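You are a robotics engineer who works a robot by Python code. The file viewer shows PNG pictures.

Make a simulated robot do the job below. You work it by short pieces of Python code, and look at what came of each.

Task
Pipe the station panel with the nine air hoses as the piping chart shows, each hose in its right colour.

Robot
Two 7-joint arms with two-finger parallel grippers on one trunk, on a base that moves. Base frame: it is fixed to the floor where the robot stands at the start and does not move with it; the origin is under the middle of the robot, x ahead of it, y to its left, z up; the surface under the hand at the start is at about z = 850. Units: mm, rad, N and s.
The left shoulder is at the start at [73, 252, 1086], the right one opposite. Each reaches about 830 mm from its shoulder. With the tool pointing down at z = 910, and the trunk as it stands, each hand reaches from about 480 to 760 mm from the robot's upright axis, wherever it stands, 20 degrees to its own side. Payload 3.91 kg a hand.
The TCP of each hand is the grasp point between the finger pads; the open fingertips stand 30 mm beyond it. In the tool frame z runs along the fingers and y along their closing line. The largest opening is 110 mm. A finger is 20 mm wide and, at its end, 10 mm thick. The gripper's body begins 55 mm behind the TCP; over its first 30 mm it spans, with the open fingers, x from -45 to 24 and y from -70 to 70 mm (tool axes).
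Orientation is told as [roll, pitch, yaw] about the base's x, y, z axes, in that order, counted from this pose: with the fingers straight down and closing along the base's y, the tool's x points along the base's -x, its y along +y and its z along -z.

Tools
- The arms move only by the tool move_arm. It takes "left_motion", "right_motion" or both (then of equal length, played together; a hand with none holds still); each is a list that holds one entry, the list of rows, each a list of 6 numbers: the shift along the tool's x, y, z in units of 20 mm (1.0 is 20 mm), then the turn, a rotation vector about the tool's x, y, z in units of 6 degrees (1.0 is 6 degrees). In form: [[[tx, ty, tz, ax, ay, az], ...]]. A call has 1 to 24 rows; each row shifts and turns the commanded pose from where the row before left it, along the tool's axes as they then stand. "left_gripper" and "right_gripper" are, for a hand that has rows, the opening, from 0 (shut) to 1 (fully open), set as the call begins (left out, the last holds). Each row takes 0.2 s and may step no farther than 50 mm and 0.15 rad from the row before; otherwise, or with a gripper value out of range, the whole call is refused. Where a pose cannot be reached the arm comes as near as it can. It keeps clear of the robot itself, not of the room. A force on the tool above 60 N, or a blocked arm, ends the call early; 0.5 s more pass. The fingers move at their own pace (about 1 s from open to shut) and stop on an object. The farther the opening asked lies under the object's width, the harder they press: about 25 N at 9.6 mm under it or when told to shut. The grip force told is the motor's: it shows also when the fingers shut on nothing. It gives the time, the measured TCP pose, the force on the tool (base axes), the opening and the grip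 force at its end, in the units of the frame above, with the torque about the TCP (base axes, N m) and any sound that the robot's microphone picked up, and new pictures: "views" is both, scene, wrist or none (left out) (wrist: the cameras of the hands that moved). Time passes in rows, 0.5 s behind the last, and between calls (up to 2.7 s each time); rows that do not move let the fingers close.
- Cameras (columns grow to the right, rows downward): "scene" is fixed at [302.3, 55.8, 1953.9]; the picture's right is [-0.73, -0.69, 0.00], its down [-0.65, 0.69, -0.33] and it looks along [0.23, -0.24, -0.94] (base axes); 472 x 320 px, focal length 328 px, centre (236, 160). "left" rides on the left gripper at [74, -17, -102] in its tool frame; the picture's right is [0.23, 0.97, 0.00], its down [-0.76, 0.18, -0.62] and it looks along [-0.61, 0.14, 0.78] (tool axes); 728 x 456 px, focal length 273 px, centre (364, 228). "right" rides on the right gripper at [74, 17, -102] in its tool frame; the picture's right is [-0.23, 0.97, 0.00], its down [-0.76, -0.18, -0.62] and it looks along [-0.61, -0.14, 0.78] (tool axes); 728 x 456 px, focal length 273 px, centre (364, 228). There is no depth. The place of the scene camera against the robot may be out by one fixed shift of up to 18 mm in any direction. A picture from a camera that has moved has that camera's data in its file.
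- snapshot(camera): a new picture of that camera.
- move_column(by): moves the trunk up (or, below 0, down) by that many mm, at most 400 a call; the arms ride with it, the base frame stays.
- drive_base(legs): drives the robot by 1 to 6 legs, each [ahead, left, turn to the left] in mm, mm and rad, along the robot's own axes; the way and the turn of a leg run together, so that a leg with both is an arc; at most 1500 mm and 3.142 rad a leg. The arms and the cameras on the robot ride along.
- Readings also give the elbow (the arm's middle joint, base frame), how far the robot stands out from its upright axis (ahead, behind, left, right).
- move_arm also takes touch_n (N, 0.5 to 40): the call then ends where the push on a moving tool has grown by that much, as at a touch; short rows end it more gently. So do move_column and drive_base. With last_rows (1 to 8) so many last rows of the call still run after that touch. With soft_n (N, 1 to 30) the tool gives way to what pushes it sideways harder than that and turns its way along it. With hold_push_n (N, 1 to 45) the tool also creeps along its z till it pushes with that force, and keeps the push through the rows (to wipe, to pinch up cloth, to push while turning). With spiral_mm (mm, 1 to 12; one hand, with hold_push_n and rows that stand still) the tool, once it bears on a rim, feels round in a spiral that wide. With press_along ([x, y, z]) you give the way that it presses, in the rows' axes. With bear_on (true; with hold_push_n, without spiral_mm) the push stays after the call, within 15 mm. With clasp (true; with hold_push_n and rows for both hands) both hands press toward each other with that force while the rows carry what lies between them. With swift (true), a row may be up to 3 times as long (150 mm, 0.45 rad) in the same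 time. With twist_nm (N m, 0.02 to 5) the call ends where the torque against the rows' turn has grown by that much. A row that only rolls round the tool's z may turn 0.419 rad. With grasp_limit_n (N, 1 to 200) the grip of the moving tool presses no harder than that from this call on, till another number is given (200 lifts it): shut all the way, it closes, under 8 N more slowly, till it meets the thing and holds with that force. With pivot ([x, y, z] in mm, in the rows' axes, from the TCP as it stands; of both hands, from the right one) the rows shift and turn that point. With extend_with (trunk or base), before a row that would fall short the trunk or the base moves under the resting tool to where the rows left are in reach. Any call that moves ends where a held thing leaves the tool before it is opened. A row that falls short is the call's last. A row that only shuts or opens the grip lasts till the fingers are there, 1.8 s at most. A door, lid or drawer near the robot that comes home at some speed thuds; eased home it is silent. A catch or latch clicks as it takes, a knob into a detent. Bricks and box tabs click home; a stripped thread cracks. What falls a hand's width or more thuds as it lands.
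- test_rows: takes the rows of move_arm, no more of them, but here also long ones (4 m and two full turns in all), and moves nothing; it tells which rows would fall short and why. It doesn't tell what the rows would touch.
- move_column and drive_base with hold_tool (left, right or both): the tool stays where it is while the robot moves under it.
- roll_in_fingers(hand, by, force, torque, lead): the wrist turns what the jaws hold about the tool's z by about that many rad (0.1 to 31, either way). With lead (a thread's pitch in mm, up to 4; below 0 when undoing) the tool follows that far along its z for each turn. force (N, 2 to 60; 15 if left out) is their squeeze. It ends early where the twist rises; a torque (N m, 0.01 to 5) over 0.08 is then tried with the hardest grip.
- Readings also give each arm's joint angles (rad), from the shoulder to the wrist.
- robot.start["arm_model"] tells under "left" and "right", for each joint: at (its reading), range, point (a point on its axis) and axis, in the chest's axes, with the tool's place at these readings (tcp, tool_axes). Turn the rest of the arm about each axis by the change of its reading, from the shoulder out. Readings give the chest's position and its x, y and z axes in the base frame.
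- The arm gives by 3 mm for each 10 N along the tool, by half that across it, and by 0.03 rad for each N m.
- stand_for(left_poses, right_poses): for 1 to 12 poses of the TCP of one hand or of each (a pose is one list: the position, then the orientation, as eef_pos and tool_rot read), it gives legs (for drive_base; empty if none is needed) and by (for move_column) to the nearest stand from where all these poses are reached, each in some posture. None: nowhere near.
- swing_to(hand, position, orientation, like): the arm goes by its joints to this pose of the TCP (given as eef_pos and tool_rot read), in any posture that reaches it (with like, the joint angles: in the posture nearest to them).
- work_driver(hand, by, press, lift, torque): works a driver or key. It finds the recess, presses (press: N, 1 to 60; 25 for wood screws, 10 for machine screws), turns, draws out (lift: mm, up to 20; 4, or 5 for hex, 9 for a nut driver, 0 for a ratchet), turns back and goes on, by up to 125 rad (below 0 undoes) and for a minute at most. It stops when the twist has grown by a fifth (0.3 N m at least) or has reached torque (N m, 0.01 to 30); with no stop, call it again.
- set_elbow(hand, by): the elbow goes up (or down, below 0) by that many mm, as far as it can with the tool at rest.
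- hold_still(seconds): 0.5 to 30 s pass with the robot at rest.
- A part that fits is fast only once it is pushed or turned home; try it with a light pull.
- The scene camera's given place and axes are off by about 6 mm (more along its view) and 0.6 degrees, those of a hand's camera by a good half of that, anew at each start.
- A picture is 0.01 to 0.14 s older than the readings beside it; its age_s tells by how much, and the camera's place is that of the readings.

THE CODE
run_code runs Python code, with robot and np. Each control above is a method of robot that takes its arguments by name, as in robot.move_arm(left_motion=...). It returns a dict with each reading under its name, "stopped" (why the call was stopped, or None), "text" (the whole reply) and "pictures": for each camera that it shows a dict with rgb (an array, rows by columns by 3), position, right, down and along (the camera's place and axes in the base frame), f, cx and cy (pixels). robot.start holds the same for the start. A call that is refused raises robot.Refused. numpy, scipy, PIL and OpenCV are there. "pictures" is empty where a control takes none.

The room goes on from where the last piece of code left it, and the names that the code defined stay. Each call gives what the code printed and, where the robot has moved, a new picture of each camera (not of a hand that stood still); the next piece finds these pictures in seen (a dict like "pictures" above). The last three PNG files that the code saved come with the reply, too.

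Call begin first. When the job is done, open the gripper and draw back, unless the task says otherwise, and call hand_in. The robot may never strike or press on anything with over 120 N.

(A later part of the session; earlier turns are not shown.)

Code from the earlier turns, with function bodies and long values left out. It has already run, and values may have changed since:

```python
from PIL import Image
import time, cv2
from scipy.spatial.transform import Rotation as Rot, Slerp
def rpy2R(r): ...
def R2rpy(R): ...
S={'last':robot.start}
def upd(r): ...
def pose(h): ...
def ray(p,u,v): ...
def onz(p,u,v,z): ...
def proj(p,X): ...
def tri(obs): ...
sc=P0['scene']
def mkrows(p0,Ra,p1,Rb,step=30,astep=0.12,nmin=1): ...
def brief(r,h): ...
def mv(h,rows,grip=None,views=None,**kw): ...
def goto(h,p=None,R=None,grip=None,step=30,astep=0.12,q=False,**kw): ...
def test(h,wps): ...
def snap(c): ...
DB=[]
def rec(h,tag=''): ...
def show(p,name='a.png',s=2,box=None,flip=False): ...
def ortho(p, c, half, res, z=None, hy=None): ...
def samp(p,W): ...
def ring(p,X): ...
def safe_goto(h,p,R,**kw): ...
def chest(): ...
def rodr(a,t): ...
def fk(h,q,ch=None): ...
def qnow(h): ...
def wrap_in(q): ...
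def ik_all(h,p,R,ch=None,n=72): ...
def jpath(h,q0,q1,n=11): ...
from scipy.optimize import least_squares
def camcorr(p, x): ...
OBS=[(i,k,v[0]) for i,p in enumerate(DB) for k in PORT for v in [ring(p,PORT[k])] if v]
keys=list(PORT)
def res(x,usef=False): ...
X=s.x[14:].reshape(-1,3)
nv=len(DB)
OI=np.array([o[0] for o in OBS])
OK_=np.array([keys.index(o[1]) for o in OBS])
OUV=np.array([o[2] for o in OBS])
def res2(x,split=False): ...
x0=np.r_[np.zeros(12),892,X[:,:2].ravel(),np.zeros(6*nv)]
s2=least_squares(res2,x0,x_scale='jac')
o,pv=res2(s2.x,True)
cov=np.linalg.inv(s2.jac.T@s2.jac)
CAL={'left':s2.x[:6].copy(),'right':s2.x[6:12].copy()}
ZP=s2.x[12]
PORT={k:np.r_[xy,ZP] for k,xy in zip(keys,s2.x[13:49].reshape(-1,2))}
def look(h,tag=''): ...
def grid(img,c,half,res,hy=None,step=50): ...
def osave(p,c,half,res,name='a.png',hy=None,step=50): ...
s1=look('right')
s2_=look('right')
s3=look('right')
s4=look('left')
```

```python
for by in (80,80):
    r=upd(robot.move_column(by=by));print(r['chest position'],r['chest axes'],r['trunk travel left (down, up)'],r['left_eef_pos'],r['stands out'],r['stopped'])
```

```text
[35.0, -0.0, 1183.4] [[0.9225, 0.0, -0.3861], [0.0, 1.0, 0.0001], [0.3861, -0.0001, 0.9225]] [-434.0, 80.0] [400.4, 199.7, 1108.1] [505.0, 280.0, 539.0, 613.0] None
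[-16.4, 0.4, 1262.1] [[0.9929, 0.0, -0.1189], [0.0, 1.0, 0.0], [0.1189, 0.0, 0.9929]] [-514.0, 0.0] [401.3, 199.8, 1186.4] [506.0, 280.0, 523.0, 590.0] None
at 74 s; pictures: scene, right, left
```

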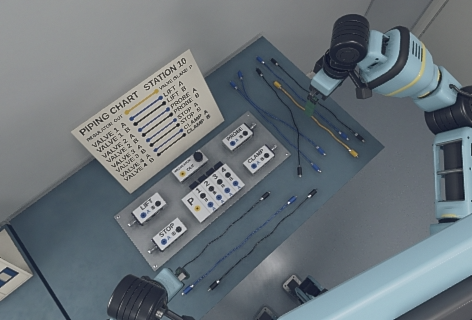

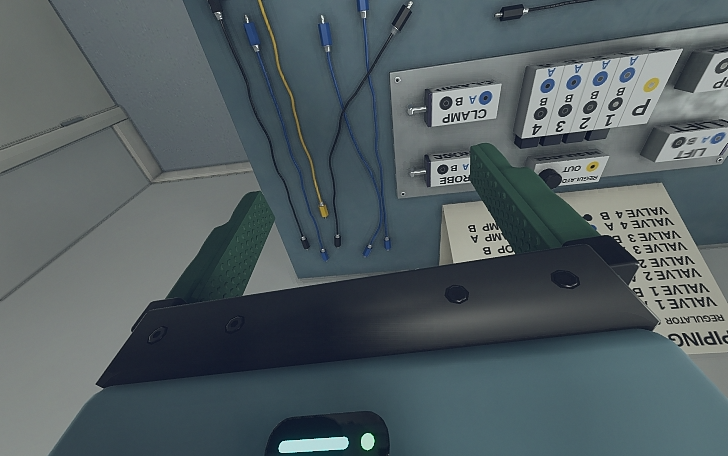

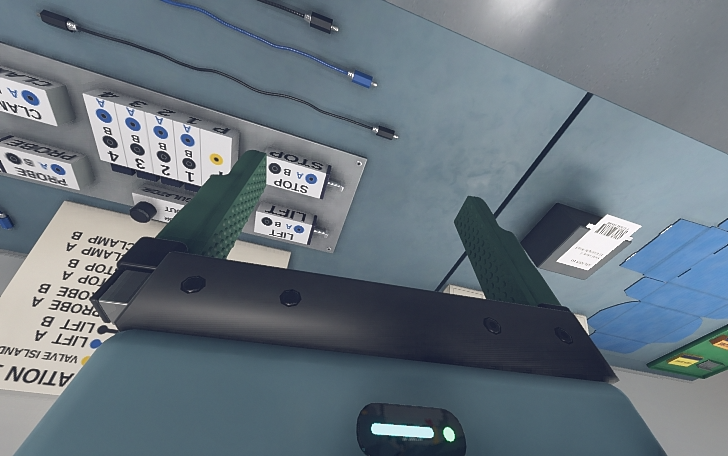

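```python
Z=np.array([0,0,1.])
def hd(a): a=np.radians(a);return np.array([np.cos(a),np.sin(a),0])
def Rpick(psi,th):
    a=hd(psi);t=np.radians(th);z=a*np.sin(t)-Z*np.cos(t);x=a*np.cos(t)+Z*np.sin(t);return np.c_[x,np.cross(z,x),z]
def Rins(psi,ph):
    a=hd(psi);t=np.radians(ph);z=a*np.sin(t)-Z*np.cos(t);x=-a*np.cos(t)-Z*np.sin(t);return np.c_[x,np.cross(z,x),z]
def CH(level,bx=0,by=0,bh=0):
    t,pit={0:([55,0,1097],0.536),1:([35,0,1183],0.396),2:([-16,0,1262],0.119)}[level]
    Rb=rodr([0,0,1],bh);return Rb@np.array(t,float)+[bx,by,0],Rb@rodr([0,1,0],pit)
def good(h,p,R,ch,n=36):
    Q,E,m=ik_all(h,p,R,ch,n)
    if not len(m):return Q,m
    Ec=(E-ch[0])@ch[1];sg=1 if h=='left' else -1
    ok=(E[:,2]>970)&(sg*Ec[:,1]>200)
    return Q[ok],m[ok]
for lev in(0,1,2):
    print('level',lev,'right hand; rows x=300..800, cols y=200..-600; pick margin*10')
    for psi in (0,45,90,135,180,-135,-90,-45):
        R=Rpick(psi,55);lines=[]
        for x in range(300,801,100):
            l=''
            for y in range(200,-601,-100):
                Q,m=good('right',np.array([x,y,860])-30*R[:,2],R,CH(lev))
                l+=str(min(9,int(m.max()*10))) if len(m) else '.'
            lines.append(l)
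        print('%5d'%psi,' '.join(lines))
    print('insert')
    for psi in (0,45,90,135,180,-135,-90,-45):
        R=Rins(psi,35);lines=[]
        for x in range(300,801,100):
            l=''
            for y in range(200,-601,-100):
                Q,m=good('right',np.array([x,y,905])-30*R[:,2],R,CH(lev))
                l+=str(min(9,int(m.max()*10))) if len(m) else '.'
            lines.append(l)
        print('%5d'%psi,' '.join(lines))
```

```text
level 0 right hand; rows x=300..800, cols y=200..-600; pick margin*10
    0 .......03 ..1....14 .13100136 .35433469 ..5877879 ..368877.
   45 .0....156 320..0367 442223698 476567995 .5899994. ..5774...
   90 410.02552 643335751 58767863. 3689873.. ..34..... .........
  135 464445421 36775431. .465420.. ......... ......... .........
  180 ..5442235 ..2321121 ......... ......... ......... .........
 -135 ...322123 ...111013 ....00024 ......... ......... .........
  -90 ....20.01 ....21124 ....21123 ....11224 ......33. .........
  -45 ........0 ....1...2 ...222224 ...333468 ...345679 ....3686.
insert
    0 ..0....03 ..2....25 .34211247 .36655689 ..5778997 ...4786..
   45 .1....034 .31..0257 .64323588 .58767886 .3699984. ...23....
   90 320..1355 453224664 367666652 .578765.. ..355.... .........
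  135 .53223544 .57655442 .4665321. ..3431... ......... .........
  180 .36433434 ..4443334 ..132222. ......... ......... .........
 -135 ..3332234 ..0332233 ...222124 ....0123. ......... .........
  -90 ...31..02 ...332235 ...333234 ...123344 .....343. .........
  -45 ...0....1 ..020..13 ..2333346 ...444566 ...456678 .....32..
level 1 right hand; rows x=300..800, cols y=200..-600; pick margin*10
    0 .......25 ..2100136 .34322358 ..6655689 ..5799967 ...5787..
   45 .2...0367 432112589 464445798 36768999. .479997.. .........
   90 532124762 56555775. 4798996.. .57986... ......... .........
  135 476665320 .5776420. ..5431... ......... ......... .........
  180 ..4443234 ..132222. ......... ......... ......... .........
 -135 ...232123 ...011113 .....012. ......... ......... .........
  -90 ....11123 ....12123 ....22124 ....02345 ......... .........
  -45 ....0...2 ...010123 ...222346 ...334579 ....56789 .........
insert
    0 ..1....14 ..30..036 .35322358 ..6766799 ..4799995 ....55...
   45 .2....145 .42001368 .65444698 .58888983 ..68997.. .........
   90 431002476 464335775 36877865. .479875.. ......... .........
  135 .64334655 .58765442 .3665531. ......... ......... .........
  180 .35544445 ..4444334 ...33322. ......... ......... .........
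 -135 ..3443345 ...333234 ...232224 ......... ......... .........
  -90 ...420013 ...332346 ...333344 ....33455 ......... .........
  -45 ...1....2 ..0310024 ..3444457 ...455678 ...366786 .........
level 2 right hand; rows x=300..800, cols y=200..-600; pick margin*10
    0 ..1211247 .34433469 ..6766789 ..5799998 ...58984. .........
   45 443223677 475446897 36878999. .578998.. ...54.... .........
   90 56556785. 4798997.. .58997... ......... ......... .........
  135 .5876541. ..6653... ......... ......... ......... .........
  180 ..333323. ....00... ......... ......... ......... .........
 -135 ...022223 ....11225 ......... ......... ......... .........
  -90 ....11123 ....12234 ....12346 ......... ......... .........
  -45 ....02234 ...122457 ...334589 ....56799 .....452. .........
insert
    0 ..31..036 .35322358 ..6655689 ..5799997 ...5797.. .........
   45 .42001368 .64334699 .58777996 .3699994. ...45.... .........
   90 453334675 367668872 .589987.. ..466.... ......... .........
  135 .57667643 .4777543. ..4554... ......... ......... .........
  180 ..5554435 ..344434. ......... ......... ......... .........
 -135 ..0433333 ...333334 ....2334. ......... ......... .........
  -90 ...333334 ...344446 ...344456 .....555. ......... .........
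  -45 ...310024 ..1333346 ...555689 ...466799 .....54.. .........
at 74 s; pictures: none, as the robot has not moved
```

```python
def interp(wps,step=25,astep=0.12):
    out=[wps[0]]
    for (p0,Ra),(p1,Rb) in zip(wps[:-1],wps[1:]):
        rv=Rot.from_matrix(Ra.T@Rb).as_rotvec()
        n=int(max(1,np.ceil(np.linalg.norm(p1-p0)/step),np.ceil(np.linalg.norm(rv)/astep)))
        for i in range(1,n+1): out.append((p0+(p1-p0)*i/n,Ra@Rot.from_rotvec(rv*i/n).as_matrix()))
    return out
def plan(h,wps,ch=None,q0=None,verbose=True):
    ch=ch or chest()
    ps=interp(wps,30,0.15);L=[good(h,p,R,ch,72) for p,R in ps]
    for i,(Q,m) in enumerate(L):
        if not len(m):
            if verbose:print('no ik at',i,len(ps),ps[i][0])
            return None
    val=L[-1][1].copy();nxt=[]
    for i in range(len(L)-2,-1,-1):
        D=np.abs(L[i][0][:,None]-L[i+1][0][None]).max(2)
        V=np.where(D<0.5,val[None]-0.02*D,-1);j=V.argmax(1);nxt.append(j);val=np.minimum(L[i][1],V.max(1))
    nxt=nxt[::-1];Q=L[0][0];out=[]
    for s1 in(True,False):
      for s3 in (True,False):
        for s6 in(True,False):
            sel=((Q[:,1]<np.pi/2)==s1)&((Q[:,5]>0)==s6)&((Q[:,2]>0)==s3)
            if not sel.any():continue
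            i=np.where(sel)[0][(val+0.05*L[0][1])[sel].argmax()]
            if val[i]<-0.5:continue
            k=i;path=[Q[i]]
            for t,j in enumerate(nxt):k=j[k];path.append(L[t+1][0][k])
            out.append((val[i],np.array(path)))
    out.sort(key=lambda o:-o[0])
    if verbose:
        for v,p in out:print(round(v,2),p[0],'->',p[-1])
    return out
TH=55;PH=90-TH;GB=11;HF=859.5;STEM=9
def pickpose(c,psi,dz=0,th=None):
    # c = centre of the front face of the plug body (xy)
    R=Rpick(psi,th or TH);F=np.array([c[0],c[1],HF+dz])-hd(psi)*GB
    return F-30*R[:,2],R
TIP0=np.array([0,0,30.])+(GB+STEM)*np.array([np.sin(np.radians(PH)),0,np.cos(np.radians(PH))])
def inspose(port,psi,dz,tip=None,ph=None):
    R=Rins(psi,ph or PH);tip=TIP0 if tip is None else tip
    return np.array(port)+Z*dz-R@tip,R
def turnpath(p0,psi0,p1,psi1,n=8):
    # flip about the closing line (psi0 -> psi0+-180) blended with yaw; psi1 is given unwrapped against psi0+-180
    out=[]
    for s in np.linspace(0,1,n+1):
        R=rodr(Z,np.radians(psi1)*s)@Rpick(psi0,TH-90*s)
        out.append((p0+(p1-p0)*s,R))
    return out
c=[423,-204];psi=-95
for yaw in(0,-45,-90,90):
    pi=psi+180+yaw;print('ins psi',pi)
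    w=[pickpose(c,psi,40),pickpose(c,psi)]+turnpath(pickpose(c,psi,70)[0],psi,inspose(PORT['1B'],pi,50)[0],yaw)+[inspose(PORT['1B'],pi,-9)]
    plan('left',w)
print(qnow('left'))
```

```text
ins psi 85
no ik at 12 24 [ 487.64 -120.31  964.39]
ins psi 40
no ik at 11 24 [ 474.47 -124.92  961.87]
ins psi -5
no ik at 9 24 [ 457.36 -136.33  956.81]
ins psi 175
no ik at 12 24 [ 495.8  -113.46  964.39]
[ 1.58  0.7  -1.07  1.91 -1.5   2.   -1.94]
at 74 s; pictures: none, as the robot has not moved
```

```python
print(S['last']['text'])
safe_goto('left',[330,380,1080],[0,0,-1.3],q=False)
p=look('left');show(p,'a.png',2)
```

```text
clock: 74.4
left_eef_pos: [401.3, 199.8, 1186.4]
left_tool_rot: [0.002, 0.006, 0.005]
left_ft_force: [-1.1, 0.0, 0.4]
left_ft_torque: [-0.02, 0.02, 0.0]
left_gripper_width: 109.8
left_finger_force: 0.1
left_joint angles: [1.585, 0.705, -1.073, 1.908, -1.497, 2.005, -1.937]
left_elbow: [270.6, 448.7, 1249.1]
right_eef_pos: [454.2, -399.7, 1236.9]
right_tool_rot: [-0.004, 0.008, 0.003]
right_ft_force: [0.6, -1.0, 0.8]
right_ft_torque: [0.0, 0.01, 0.02]
right_gripper_width: 109.7
right_finger_force: 0.1
right_joint angles: [1.831, 1.011, -1.264, 1.532, 1.635, -2.009, 0.543]
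right_elbow: [200.1, -518.7, 1297.6]
trunk travel left (down, up): [-514.0, 0.0]
robot x, y, heading: [-0.4, -2.9, 0.001]
stands out: [506.0, 280.0, 523.0, 590.0]
chest position: [-16.4, 0.4, 1262.1]
chest axes: [[0.9929, 0.0, -0.1189], [0.0, 1.0, 0.0], [0.1189, 0.0, 0.9929]]
SKIP [330, 380, 1080] [0, 0, -1.3] left hand would fall short: row 1 (row 1: joint 7 at its end (1 is at the shoulder); short by 79.0 mm and 0.471 rad; another posture of the arm reaches the last pose; with extend_with the robot looks
at 75 s; pictures: scene, a.png
```

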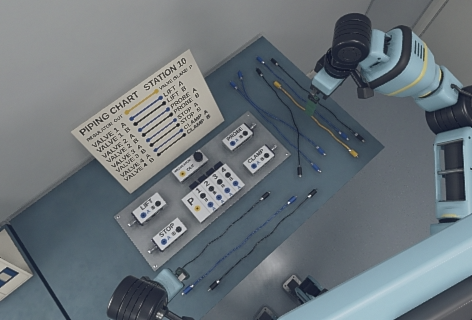

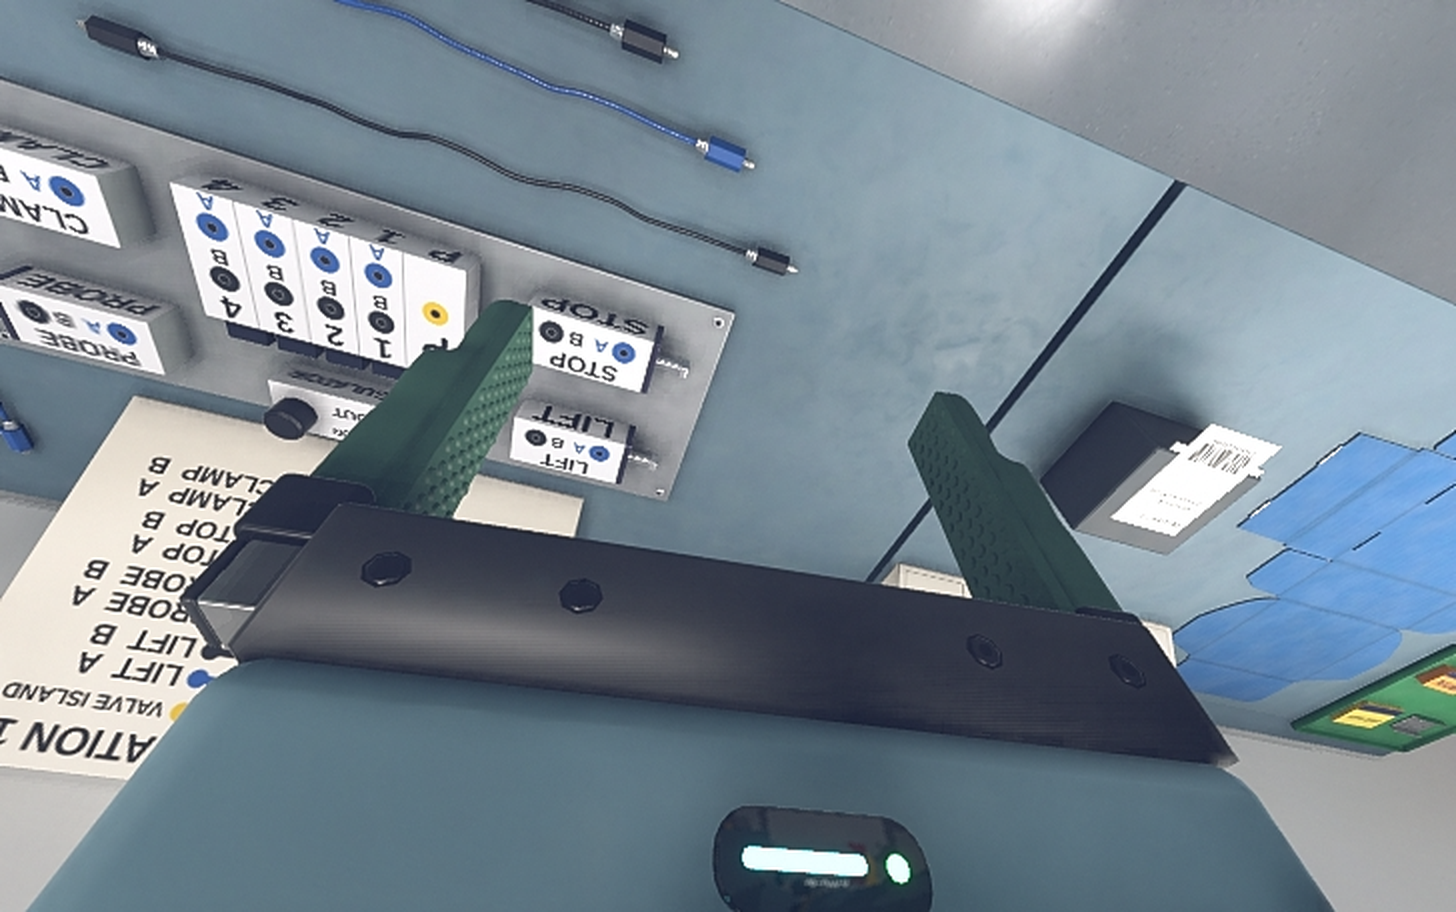

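```python
safe_goto('right',[270,-480,1050],[0.2,0,1.7],q=False)
p=look('right');show(p,'a.png',2)
```

```text
right pos [ 268.9 -479.3 1051.4] rot [0.198, -0.003, 1.701] F [0.8, -0.8, -0.1] w 109.7 g 0.1 stop None
at 79 s; pictures: scene, right, a.png
```

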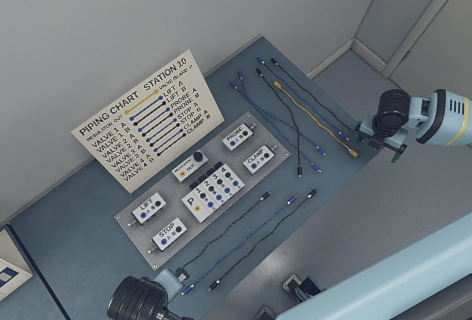

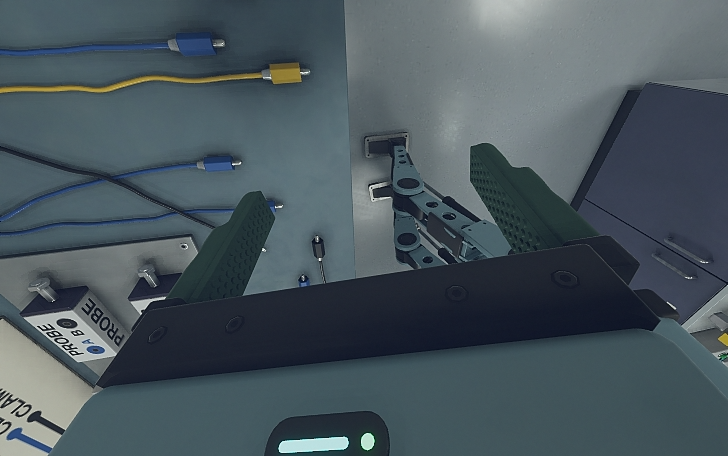

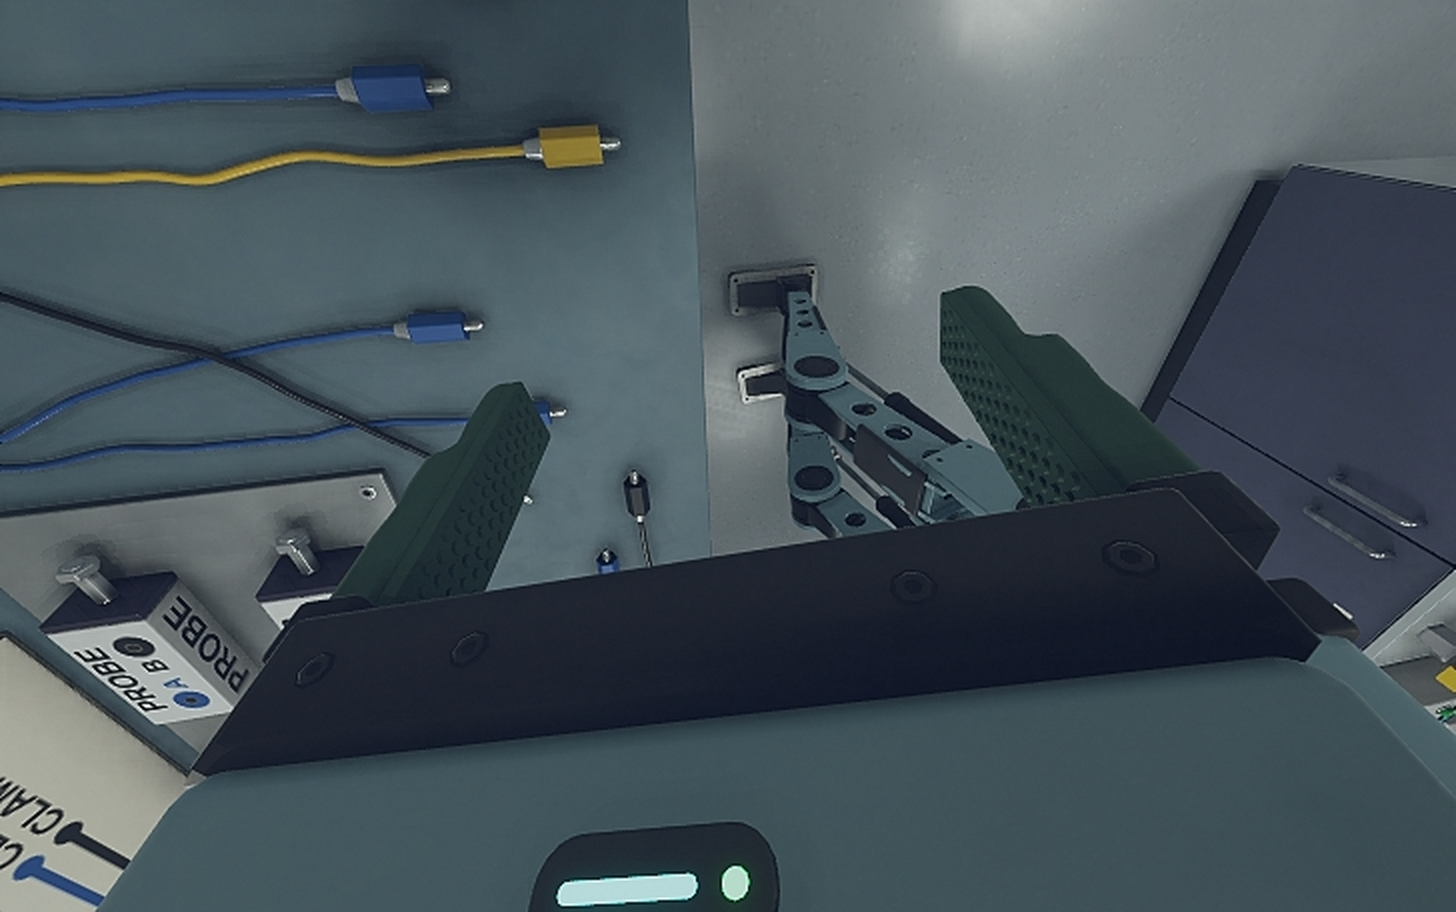

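```python
print('cab',onz(p,628,91,0),onz(p,572,208,0),'foot',onz(p,365,145,0))
print('wall',onz(sc,1060/3,145/3,0),onz(sc,1160/3,232/3,0),onz(sc,1250/3,290/3,0))
def stands(h,w,bxs=(0,100),bys=range(-500,401,100),levs=(2,),bh=-0.087):
    out=[]
    for lev in levs:
      for bx in bxs:
        for by in bys:
            o=plan(h,w,CH(lev,bx+by*0.087,by,bh),verbose=False)
            if o:out.append((round(o[0][0],2),lev,bx,by,o[0][1][0].round(1).tolist()))
    out.sort(key=lambda o:-o[0]);return out
t0=time.time()
for yaw in(0,-45,-90):
    pi=psi+180+yaw;print('ins psi',pi)
    w=[pickpose(c,psi,40),pickpose(c,psi)]+turnpath(pickpose(c,psi,70)[0],psi,inspose(PORT['1B'],pi,50)[0],yaw)+[inspose(PORT['1B'],pi,-9)]
    for h in('left','right'):
        print(h,stands(h,w)[:3])
print(time.time()-t0)
```

```text
cab [-1169.69  -163.27     0.  ] [-1138.64   486.45     0.  ] foot [  97.6  -117.48    0.  ]
wall [  744.13 -1634.7     -0.  ] [  431.09 -1598.38     0.  ] [  195.67 -1611.73     0.  ]
ins psi 85
left [(np.float64(0.52), 2, 0, -500, [1.3, 1.1, -1.7, 1.2, -0.5, 1.2, -2.0]), (np.float64(0.44), 2, 0, -400, [1.1, 1.0, -1.4, 1.4, -0.8, 1.0, -1.7]), (np.float64(0.42), 2, 100, -500, [0.8, 1.3, -1.3, 1.6, -0.7, 1.0, -1.9])]
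right [(np.float64(0.26), 2, 0, 300, [1.7, 0.7, -2.3, 1.6, -2.1, 1.7, 2.7]), (np.float64(0.24), 2, 0, 200, [1.7, 0.4, -2.3, 1.5, 1.2, -1.7, -0.3]), (np.float64(0.24), 2, 100, 400, [1.6, 1.1, -2.3, 1.9, -2.4, 1.7, 2.6])]
ins psi 40
left [(np.float64(0.65), 2, 0, -400, [0.7, 0.9, -0.9, 1.4, 2.1, -1.2, 1.6]), (np.float64(0.62), 2, 0, -500, [0.8, 1.0, -0.8, 1.2, 2.2, -1.4, 1.4]), (np.float64(0.58), 2, 0, -300, [0.8, 0.8, -1.0, 1.5, 1.9, -1.0, 1.8])]
right [(np.float64(0.35), 2, 0, 400, [1.5, 0.9, -2.1, 1.5, -2.4, 1.6, 2.4]), (np.float64(0.26), 2, 0, 300, [1.7, 0.7, -2.3, 1.6, -2.1, 1.7, 2.7]), (np.float64(0.24), 2, 0, 200, [1.7, 0.4, -2.3, 1.5, 1.2, -1.7, -0.3])]
ins psi -5
left [(np.float64(0.67), 2, 0, -300, [0.8, 0.8, -1.0, 1.5, 1.9, -1.0, 1.8]), (np.float64(0.66), 2, 0, -200, [1.0, 0.7, -1.2, 1.6, 1.9, -0.8, 2.0]), (np.float64(0.65), 2, 0, -400, [0.7, 0.9, -0.9, 1.4, 2.1, -1.2, 1.6])]
right [(np.float64(0.35), 2, 0, 400, [1.5, 0.9, -2.1, 1.5, 0.8, -1.6, -0.7]), (np.float64(0.26), 2, 0, 300, [1.7, 0.7, -2.3, 1.6, 1.0, -1.7, -0.5]), (np.float64(0.24), 2, 0, 200, [1.7, 0.4, -2.3, 1.5, 1.2, -1.7, -0.3])]
1.5221858024597168
at 79 s; pictures: none, as the robot has not moved
```

```python
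def base(): return np.array(S['last']['robot x, y, heading'],float)
def drive_to(bx,by,bh=-0.087,**kw):
    tx,ty=bx+by*0.087,by
    x,y,h=base();legs=[]
    if abs(bh-h)>0.02: legs.append([0,0,float(bh-h)]);h=bh
    d=rodr(Z,-h)@np.array([tx-x,ty-y,0])
    legs.append([float(d[0]),float(d[1]),0])
    r=upd(robot.drive_base(legs=legs,**kw));print('base',base(),r['stopped']);return r
def swing(h,p,R,like):
    if np.ndim(R)==2:R=R2rpy(R)
    r=upd(robot.swing_to(hand=h,position=[float(x) for x in p],orientation=[float(x) for x in R],like=[float(x) for x in like]));brief(r,h);print(qnow(h));return r
safe_goto('right',[330,-450,1120],[0,0,0.9],q=True)
drive_to(0,-250)
w=[pickpose(c,psi,200),pickpose(c,psi)]+turnpath(pickpose(c,psi,70)[0],psi,inspose(PORT['1B'],-5,50)[0],-90)+[inspose(PORT['1B'],-5,-9)]
o=plan('left',w)
jpath('left',qnow('left'),o[0][1][0])
```

```text
base [ -21.4  -245.6    -0.09] None
0.67 [ 1.24  0.87 -1.18  1.81  2.   -0.96  2.24] -> [ 1.41  0.8  -1.7   1.67  0.73 -0.95  1.2 ]
0.45 [ 0.99  0.77 -0.83  1.81 -1.34  1.16 -0.82] -> [ 1.66  0.75 -2.06  1.67 -2.36  0.81 -1.76]
0.01 [ 0.67  0.05  0.03  1.81  1.16 -2.    2.25] -> [ 1.41  0.8  -1.7   1.67  0.73 -0.95  1.2 ]
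0.01 [ 0.67  0.05  0.03  1.81 -1.99  2.   -0.89] -> [ 1.66  0.75 -2.06  1.67 -2.36  0.81 -1.76]
0.0 [ 394.  -84. 1189.] elb [ 290.  175. 1247.] wr [ 394.  -84. 1379.]
0.1 [ 349. -143. 1191.] elb [ 286.  179. 1237.] wr [ 403.  -78. 1361.]
0.2 [ 314. -191. 1231.] elb [ 283.  184. 1228.] wr [ 411.  -72. 1343.]
0.3 [ 312. -220. 1291.] elb [ 278.  189. 1219.] wr [ 418.  -66. 1324.]
0.4 [ 350. -230. 1344.] elb [ 274.  193. 1210.] wr [ 424.  -59. 1305.]
0.5 [ 418. -224. 1365.] elb [ 269.  198. 1202.] wr [ 429.  -52. 1286.]
0.6 [ 489. -211. 1340.] elb [ 264.  202. 1194.] wr [ 434.  -45. 1266.]
0.7 [ 537. -196. 1274.] elb [ 258.  207. 1186.] wr [ 437.  -37. 1246.]
0.8 [ 541. -185. 1189.] elb [ 252.  211. 1179.] wr [ 439.  -30. 1226.]
0.9 [ 499. -178. 1115.] elb [ 246.  216. 1172.] wr [ 440.  -22. 1206.]
1.0 [ 426. -168. 1077.] elb [ 239.  220. 1166.] wr [ 440.  -13. 1186.]
at 84 s; pictures: scene, right, left
```

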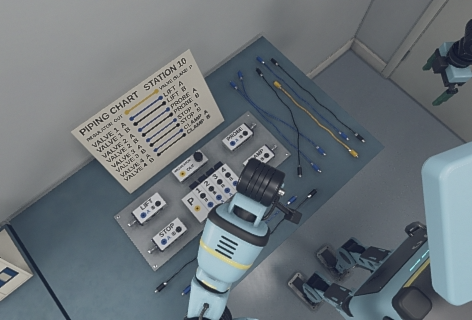

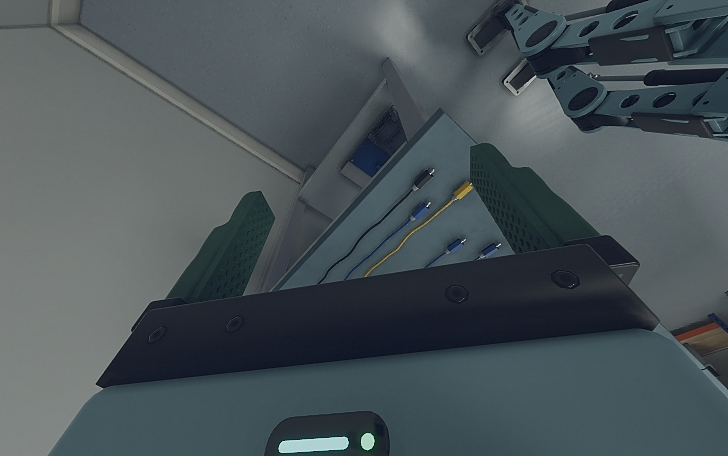

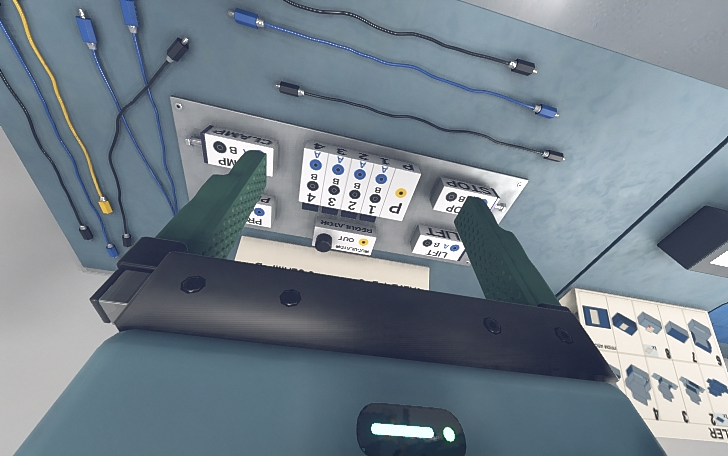

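```python
swing('left',*w[0],o[0][1][0])
p=look('left')
for k in PORT:
    v=ring(p,PORT[k])
    if v:print(k,v[3]-PORT[k])
safe_goto('left',*pickpose(c,psi,40),grip=0.4)
p1=look('left')
osave(p1,[423,-195,857.2],30,0.07,'a.png',hy=40,step=10)
```

```text
left pos [ 426. -169. 1077.] rot [0.001, 0.962, 1.487] F [0.4, 0.4, -0.1] w 109.8 g 0.0 stop None
[ 1.2   0.87 -1.14  1.81  1.97 -0.99  2.25]
PROBEA [-1.68 -0.47  0.  ]
PROBEB [-1.66 -0.41  0.  ]
left pos [ 426.4 -166.9  917. ] rot [-0.001, 0.962, 1.481] F [0.6, -0.8, -0.1] w 44.3 g 0.1 stop None
at 93 s; pictures: scene, left, a.png
```

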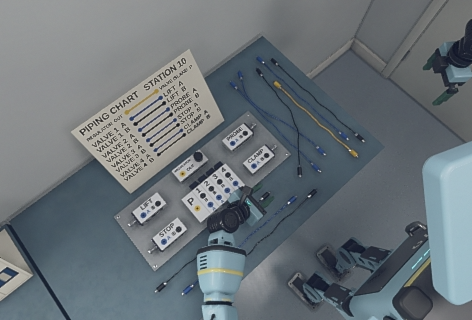

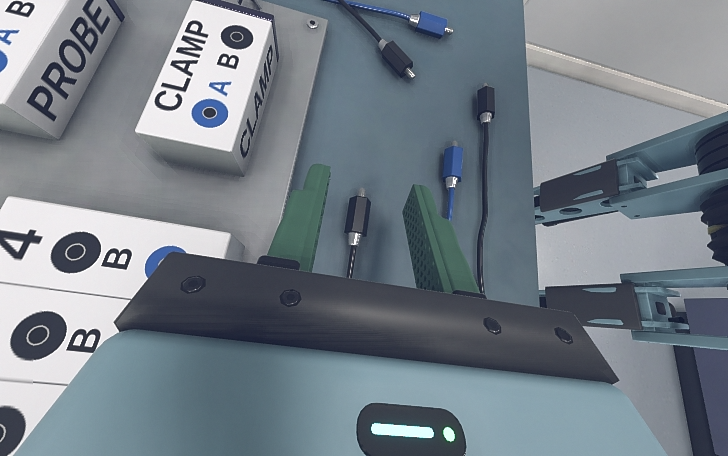

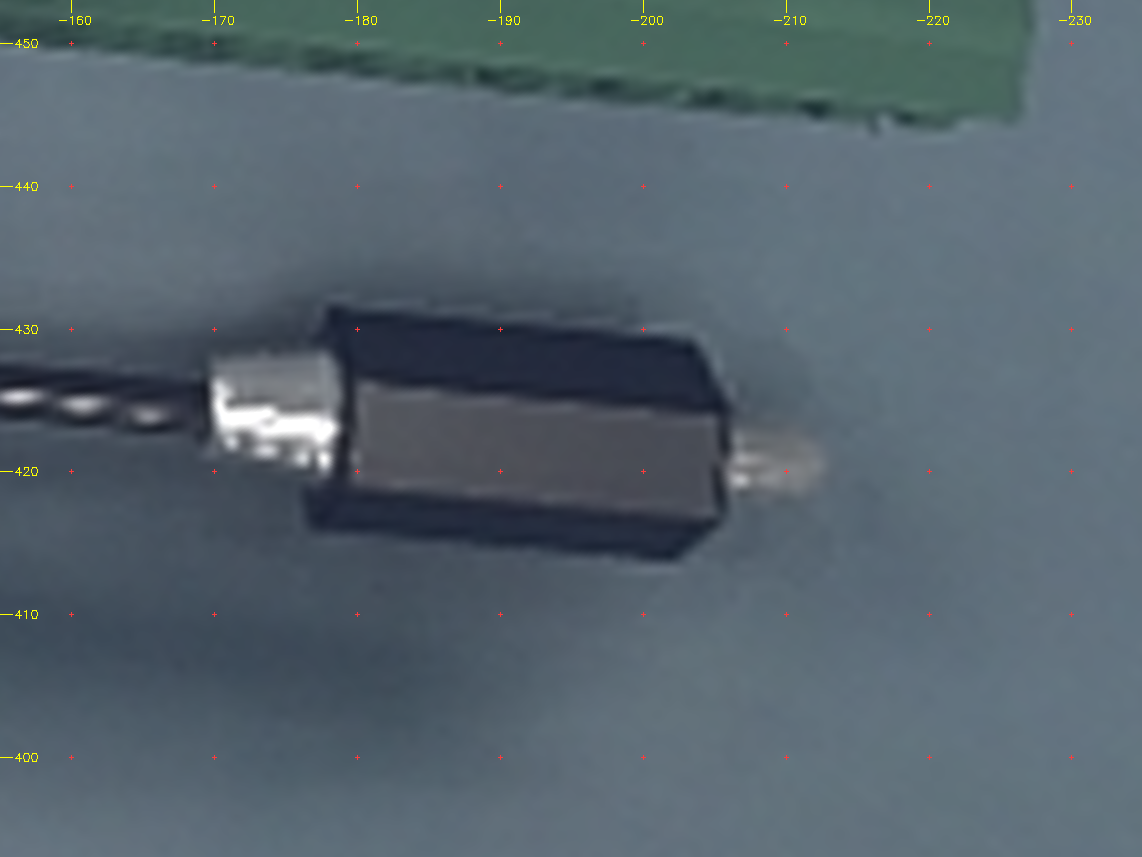

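```python
def intool(p,u,v,ax,val):
    o,d=ray(p,u,v);o=p['R'].T@(o-p['tcp']);d=p['R'].T@d
    return o+d*(val-o[ax])/d[ax]
for uv in[(168,252),(578,294),(115,325),(618,382)]:print(uv,intool(p1,*uv,0,24))
print('finger corners',intool(p1,330,165,0,10),intool(p1,414,184,0,10),intool(p1,403,213,0,-10),intool(p1,312,165,0,10),intool(p1,427,188,0,10))
print('island corner',onz(p1,229,233,ZP),onz(p1,6,198,ZP))
from scipy.optimize import minimize
PD=dict(L=25.,r=7.7,sl=9.3,sr=2.25,cl=8.)
def plug_polys(p,c,a,roll,D=None):
    D=D or PD
    a=a/np.linalg.norm(a)
    ref=p.get('ref',Z);e2=ref-a*(a@ref);e2/=np.linalg.norm(e2);e1=np.cross(e2,a)
    an=roll+np.arange(6)*np.pi/3;ring_=np.outer(np.cos(an),e1)+np.outer(np.sin(an),e2)
    Fv=c+D['r']*ring_;Bv=Fv-a*D['L'];o=p['position'];polys=[]
    t=np.linspace(0,2*np.pi,16,endpoint=False);cir=np.outer(np.cos(t),e1)+np.outer(np.sin(t),e2)
    def hull(P):
        uv=proj(p,P).astype('f4');return cv2.convexHull(uv)[:,0]
    stem=hull(np.vstack([c+cir*D['sr'],c+a*(D['sl']-2)+cir*D['sr'],c+a*(D['sl']-.7)+cir*D['sr']*.72,[c+a*D['sl']]]))
    col=hull(np.vstack([c-a*D['L']+cir*4.6,c-a*(D['L']+D['cl'])+cir*3.3]))
    hose=hull(np.vstack([c-a*(D['L']+D['cl'])+cir*2,c-a*(D['L']+D['cl']+14)+cir*2]))
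    front=(o-c)@a>0;back=(o-(c-a*D['L']))@a<0
    if not front:polys.append((8,stem))
    if not back:polys+= [(10,hose),(9,col)]
    for i in range(6):
        j=(i+1)%6;n=ring_[i]+ring_[j]
        if (o-Fv[i])@n>0:polys.append((i+1,proj(p,np.array([Fv[i],Fv[j],Bv[j],Bv[i]]))))
    if front:polys+=[(7,proj(p,Fv)),(8,stem)]
    if back:polys+=[(7,proj(p,Bv)),(9,col),(10,hose)]
    return polys
SS=6
def greenmask(rgb):
    f=cv2.GaussianBlur(rgb.astype('f4'),(0,0),0.7);m=(f[...,1]>f[...,2]*1.03+2)&(f[...,1]>f[...,0]*1.17)
    return m
class Fitter:
    def __init__(s,p,c,a,mask=None,pad=10):
        s.p=p;uv=np.vstack([q for l,q in plug_polys(p,np.array(c,float),a,0) if l!=10])
        s.u0,s.v0=np.maximum(np.floor(uv.min(0)-pad).astype(int),0);u1,v1=np.minimum(np.ceil(uv.max(0)+pad).astype(int),[728,456])
        s.I=p['rgb'][s.v0:v1,s.u0:u1].astype('f4');s.h,s.w=s.I.shape[:2]
        s.ok=np.ones((s.h,s.w),bool) if mask is None else ~mask[s.v0:v1,s.u0:u1]
        yy,xx=np.mgrid[0:s.h,0:s.w];xx=xx/s.w-.5;yy=yy/s.h-.5
        s.B=np.stack([np.ones_like(xx),xx,yy,xx*xx,yy*yy,xx*yy],-1)
    def cost(s,c,a,roll,D=None):
        lab=np.zeros((s.h*SS,s.w*SS),np.uint8);ls=set()
        for l,q in plug_polys(s.p,c,a,roll,D):
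            cv2.fillConvexPoly(lab,np.round(((q-[s.u0,s.v0])*SS-.5)*16).astype(np.int32),int(l),8,4);ls.add(l)
        cols=[cv2.resize((lab==l).astype('f4'),(s.w,s.h),interpolation=cv2.INTER_AREA) for l in sorted(ls)]
        bg=1-sum(cols);A=np.concatenate([np.stack(cols,-1),s.B*bg[...,None]],-1)[s.ok];Y=s.I[s.ok]
        G=A.T@A+1e-3*np.eye(A.shape[1]);co=np.linalg.solve(G,A.T@Y);e=((A@co-Y)**2).sum(1)
        return np.mean(np.sqrt(e+300))
def overlay(p,c,a,roll,s=10,pad=14,D=None):
    P=plug_polys(p,c,a,roll,D);uv=np.vstack([q for l,q in P]);m=uv.mean(0);hw=int(np.abs(uv-m).max()+pad)
    u0,v0=(m-hw).astype(int);im=np.array(Image.fromarray(p['rgb']).crop((u0,v0,u0+2*hw,v0+2*hw)).resize((2*hw*s,2*hw*s),Image.BICUBIC))
    for l,q in P:cv2.polylines(im,[np.round((q-[u0,v0])*s).astype(np.int32)],True,(255,40,40),1)
    return im
ZA=856.7
def nm(f,x0,steps,it=400):
    x0=np.array(x0,float);sim=np.vstack([x0,x0+np.diag(steps)])
    return minimize(f,x0,method='Nelder-Mead',options=dict(initial_simplex=sim,maxfev=it,xatol=0.01,fatol=1e-4))
c0=np.array([420.6,-203,ZA]);F=Fitter(p1,c0,hd(-95),greenmask(p1['rgb']))
t0=time.time()
s=nm(lambda x:F.cost(np.array([x[0],x[1],ZA]),hd(x[2]),0,dict(L=x[3],r=x[4],sl=x[5],sr=x[6],cl=x[7])),[420.6,-203,-95,25,7.7,9.3,2.25,8],[1,1,2,1,.5,1,.3,1],900);print(s.x,s.fun,time.time()-t0)
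x=s.x;Image.fromarray(overlay(p1,np.array([x[0],x[1],ZA]),hd(x[2]),0,D=dict(L=x[3],r=x[4],sl=x[5],sr=x[6],cl=x[7]),s=8)).save('a.png')
```

```text
(168, 252) [ 24.   -54.23 -55.62]
(578, 294) [ 24.    60.2  -47.46]
(115, 325) [ 24.   -53.41 -73.95]
(618, 382) [ 24.    52.09 -73.94]
finger corners [ 10.   -23.2   31.86] [10.   23.17 30.42] [-10.    23.5   30.59] [ 10.   -32.04  27.69] [10.   30.43 28.95]
island corner [ 493.6  -162.96  892.56] [ 590.13 -170.49  892.56]
[ 421.33 -203.29  -95.29   25.81    7.72    9.39    2.16    7.87] 23.09804071902938 0.3877739906311035
at 93 s; pictures: a.png
```

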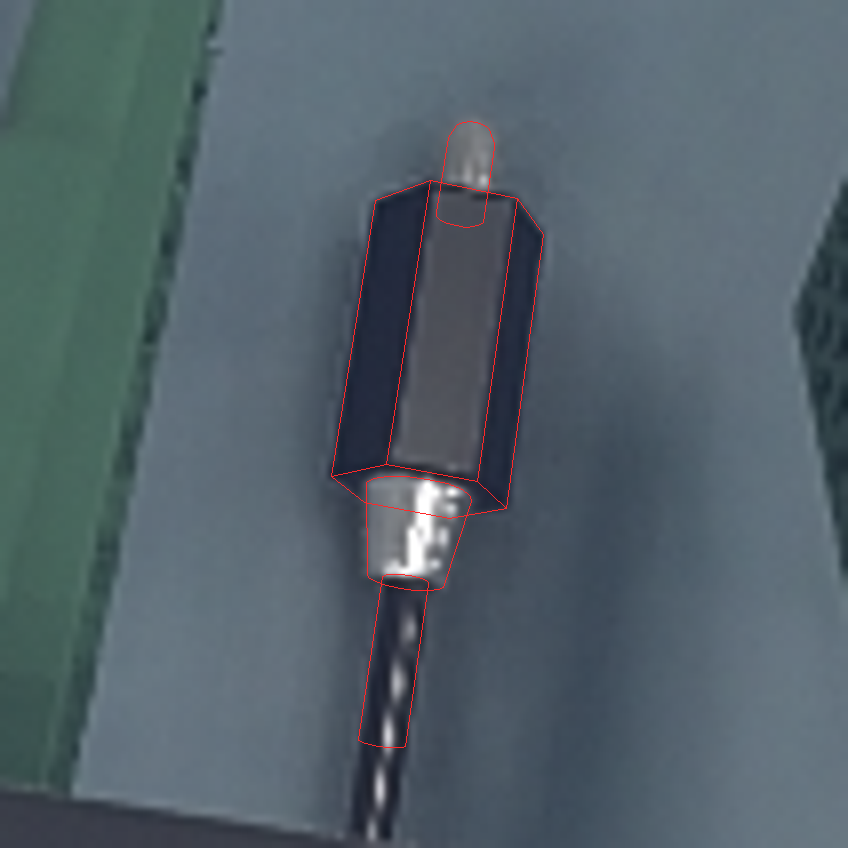

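```python
PD.update(L=25.8,r=7.7,sl=9.4,sr=2.2,cl=8)
c=[421.33,-203.29];psi=-95.3
goto('left',*pickpose(c,psi,14),grip=0.3,touch_n=5,step=10)
r=goto('left',*pickpose(c,psi,-5),touch_n=3,step=1.0)
print(r['text'])
print('target z at nominal',pickpose(c,psi)[0])
```

```text
left pos [ 423.2 -167.6  890.1] rot [0.0, 0.96, 1.483] F [0.4, 0.0, 1.0] w 33.4 g 0.0 stop None
left pos [ 426.  -169.5  875.1] rot [-0.001, 0.958, 1.473] F [0.0, 0.2, 0.5] w 33.3 g 0.1 stop stopped in row 18 (left hand): the force on the tool changed by as much as was asked; the commanded pose now lies on the row's line, as far along as the tool got
clock: 98.2
left_eef_pos: [426.0, -169.5, 875.1]
left_tool_rot: [-0.001, 0.958, 1.473]
left_ft_force: [0.0, 0.2, 0.5]
left_ft_torque: [-0.03, 0.0, 0.04]
left_gripper_width: 33.3
left_finger_force: 0.1
left_joint angles: [0.888, 0.703, -1.185, 1.463, 1.962, -0.869, 1.792]
left_elbow: [216.8, 180.3, 1070.4]
right_eef_pos: [267.2, -725.2, 1120.7]
right_tool_rot: [0.004, 0.005, 0.81]
right_ft_force: [0.1, -0.4, 0.0]
right_ft_torque: [-0.02, -0.01, 0.01]
right_gripper_width: 109.7
right_finger_force: 0.1
right_joint angles: [1.634, 1.497, -1.346, 2.037, 1.646, -1.726, -0.354]
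right_elbow: [-20.7, -832.5, 1262.8]
left joints allow a turn about the tool's z of: [4.712, -1.745]
trunk travel left (down, up): [-514.0, 1.0]
robot x, y, heading: [-21.4, -246.0, -0.091]
stands out: [495.0, 280.0, 524.0, 648.0]
chest position: [-39.3, -247.1, 1262.5]
chest axes: [[0.9884, -0.0888, -0.1231], [0.0895, 0.996, 0.0], [0.1226, -0.011, 0.9924]]
stopped in row 18 (left hand): the force on the tool changed by as much as was asked; the commanded pose now lies on the row's line, as far along as the tool got
target z at nominal [ 424.62 -167.87  876.71]
at 98 s; pictures: scene, left
```

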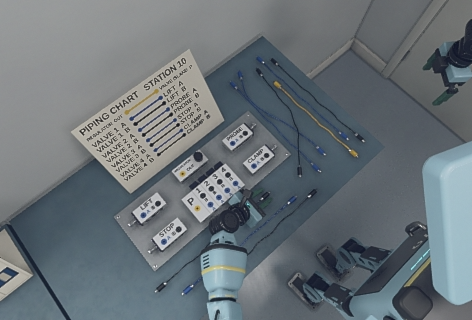

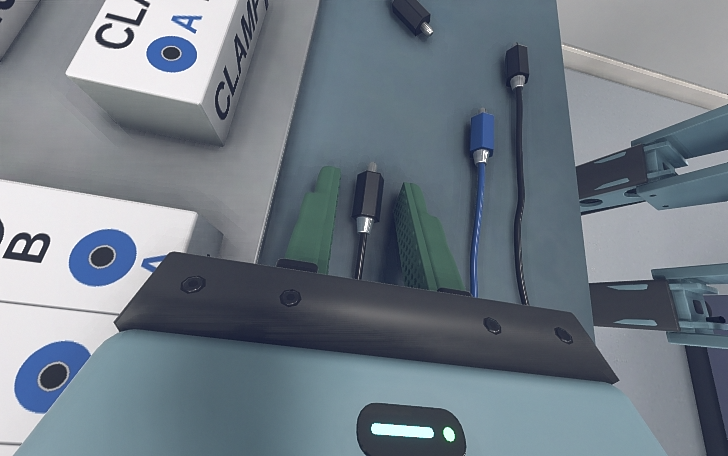

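```python
def fit_table(p,c,psi,roll=0,free_roll=False,mask=None):
    c0=np.array([c[0],c[1],ZA]);F=Fitter(p,c0,hd(psi),greenmask(p['rgb']) if mask is None else mask)
    s=nm(lambda x:F.cost(np.array([x[0],x[1],ZA]),hd(x[2]),0),[c[0],c[1],psi],[1.5,1.5,3],300)
    return s.x[:2],s.x[2],s.fun
p2=look('left');c,psi,f=fit_table(p2,c,psi);print(c,psi,f)
print('in tool',p2['R'].T@(np.r_[c,ZA]-p2['tcp']),p2['R'].T@hd(psi))
HF=858.4
goto('left',*pickpose(c,psi),step=1)
r=mv('left',[[0]*6],0);brief(r,'left')
r=upd(robot.hold_still(seconds=0.5));brief(r,'left')
p3=look('left');show(p3,'a.png',6,(290,130,450,270))
```

```text
[ 421.34 -204.59] -95.29688361641297 24.94996336532866
in tool [ 5.3   1.25 39.52] [ 0.58 -0.    0.82]
left pos [ 423.5 -168.9  875.2] rot [0.0, 0.961, 1.482] F [0.1, 0.8, 0.6] w 33.4 g 0.1 stop None
left pos [ 423.5 -168.8  875.2] rot [0.0, 0.961, 1.482] F [0.2, 0.2, 0.2] w 14.8 g 25.4 stop None
left pos [ 423.6 -168.8  875.2] rot [0.0, 0.961, 1.482] F [0.1, 0.7, 0.0] w 14.8 g 24.4 stop None
at 101 s; pictures: scene, left, a.png
```

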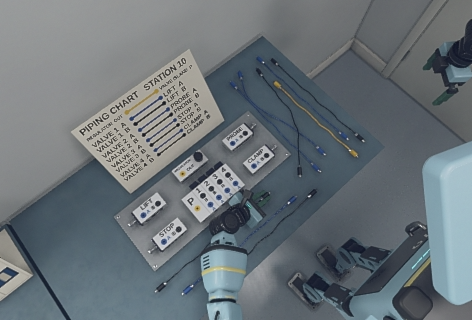

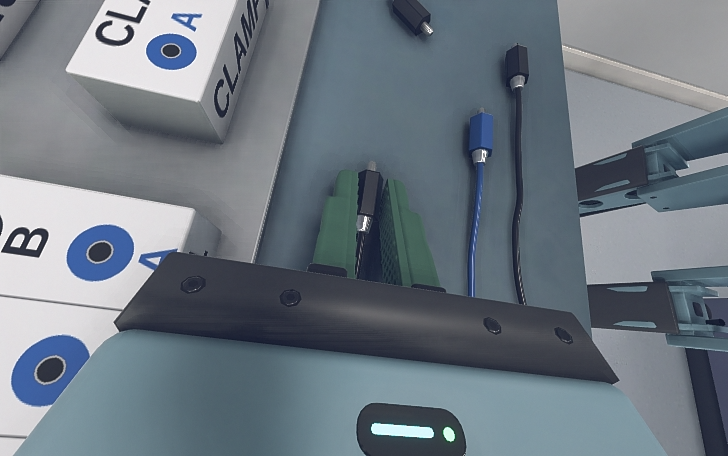

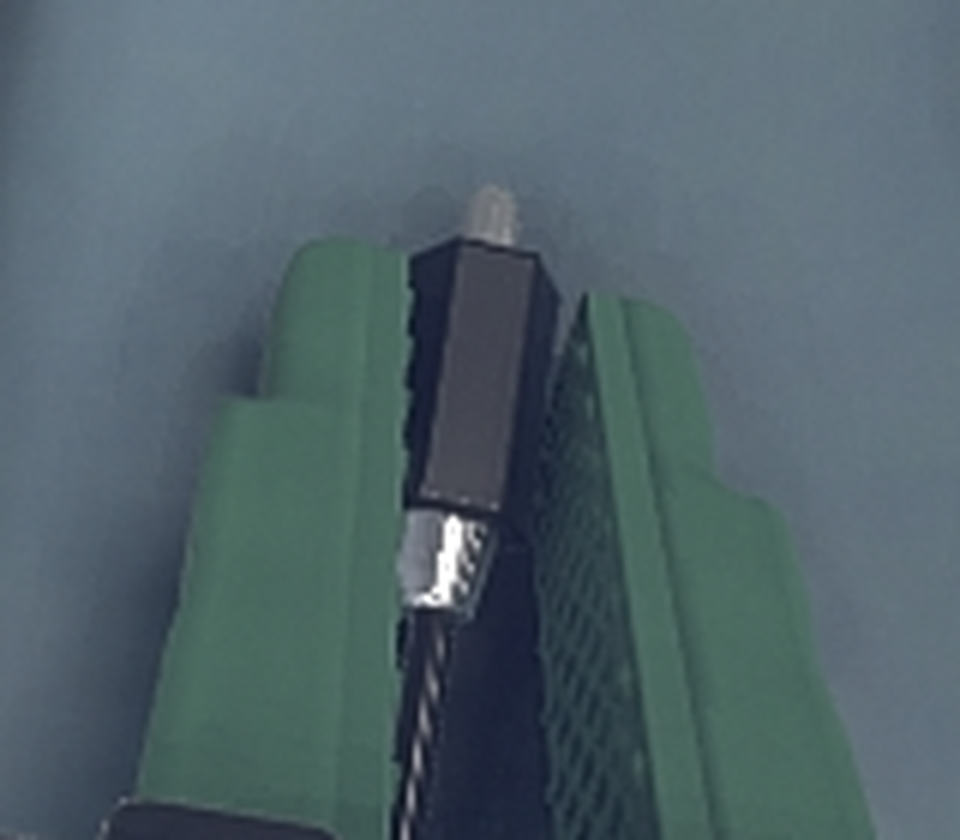

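```python
c3,psi3,f=fit_table(p3,c,psi);print(c3,psi3,f)
HC=p3['R'].T@(np.r_[c3,ZA]-p3['tcp']);HA=p3['R'].T@hd(psi3);print(HC,HA)
def follow(h,wps,step=25,astep=0.1,check=True,q=False,**kw):
    ps=interp([pose(h)]+list(wps),step,astep);rows=[]
    for (p0,Ra),(p1,Rb) in zip(ps[:-1],ps[1:]):rows+=mkrows(p0,Ra,p1,Rb,1e4,3)
    for i in range(0,len(rows),24):
        if check:
            t=robot.test_rows(**{h+'_motion':[rows[i:i+24]]})['text']
            if 'every row' not in t: print('NOT RUN',i,t[:400]);return None
        r=mv(h,rows[i:i+24],**kw)
        if r['stopped']:break
    if not q:brief(r,h)
    return r
follow('left',[pickpose(c,psi,70)],step=15)
p4=look('left')
follow('left',turnpath(pickpose(c,psi,70)[0],psi,inspose(PORT['1B'],-5,50)[0]+[-60,-40,0],-90))
p5=look('left')
Image.fromarray(np.hstack([np.array(Image.fromarray(p['rgb']).crop((320,140,420,260)).resize((500,600),Image.BICUBIC)) for p in(p3,p4,p5)])).save('a.png')
show(snap('scene'),'b.png',5,(110,130,330,300))
```

```text
[ 420.33 -203.57] -95.75761207389101 26.893923202711104
[ 4.77  0.18 39.14] [0.57 0.01 0.82]
left pos [ 425.1 -169.7  945.6] rot [0.0, 0.961, 1.482] F [-0.9, -0.2, 0.3] w 14.8 g 25.1 stop None
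left pos [490.9 -80.1 988.2] rot [0.0, -0.612, -0.096] F [0.5, 0.0, -0.8] w 14.8 g 24.2 stop None
at 109 s; pictures: scene, left, a.png, b.png
```

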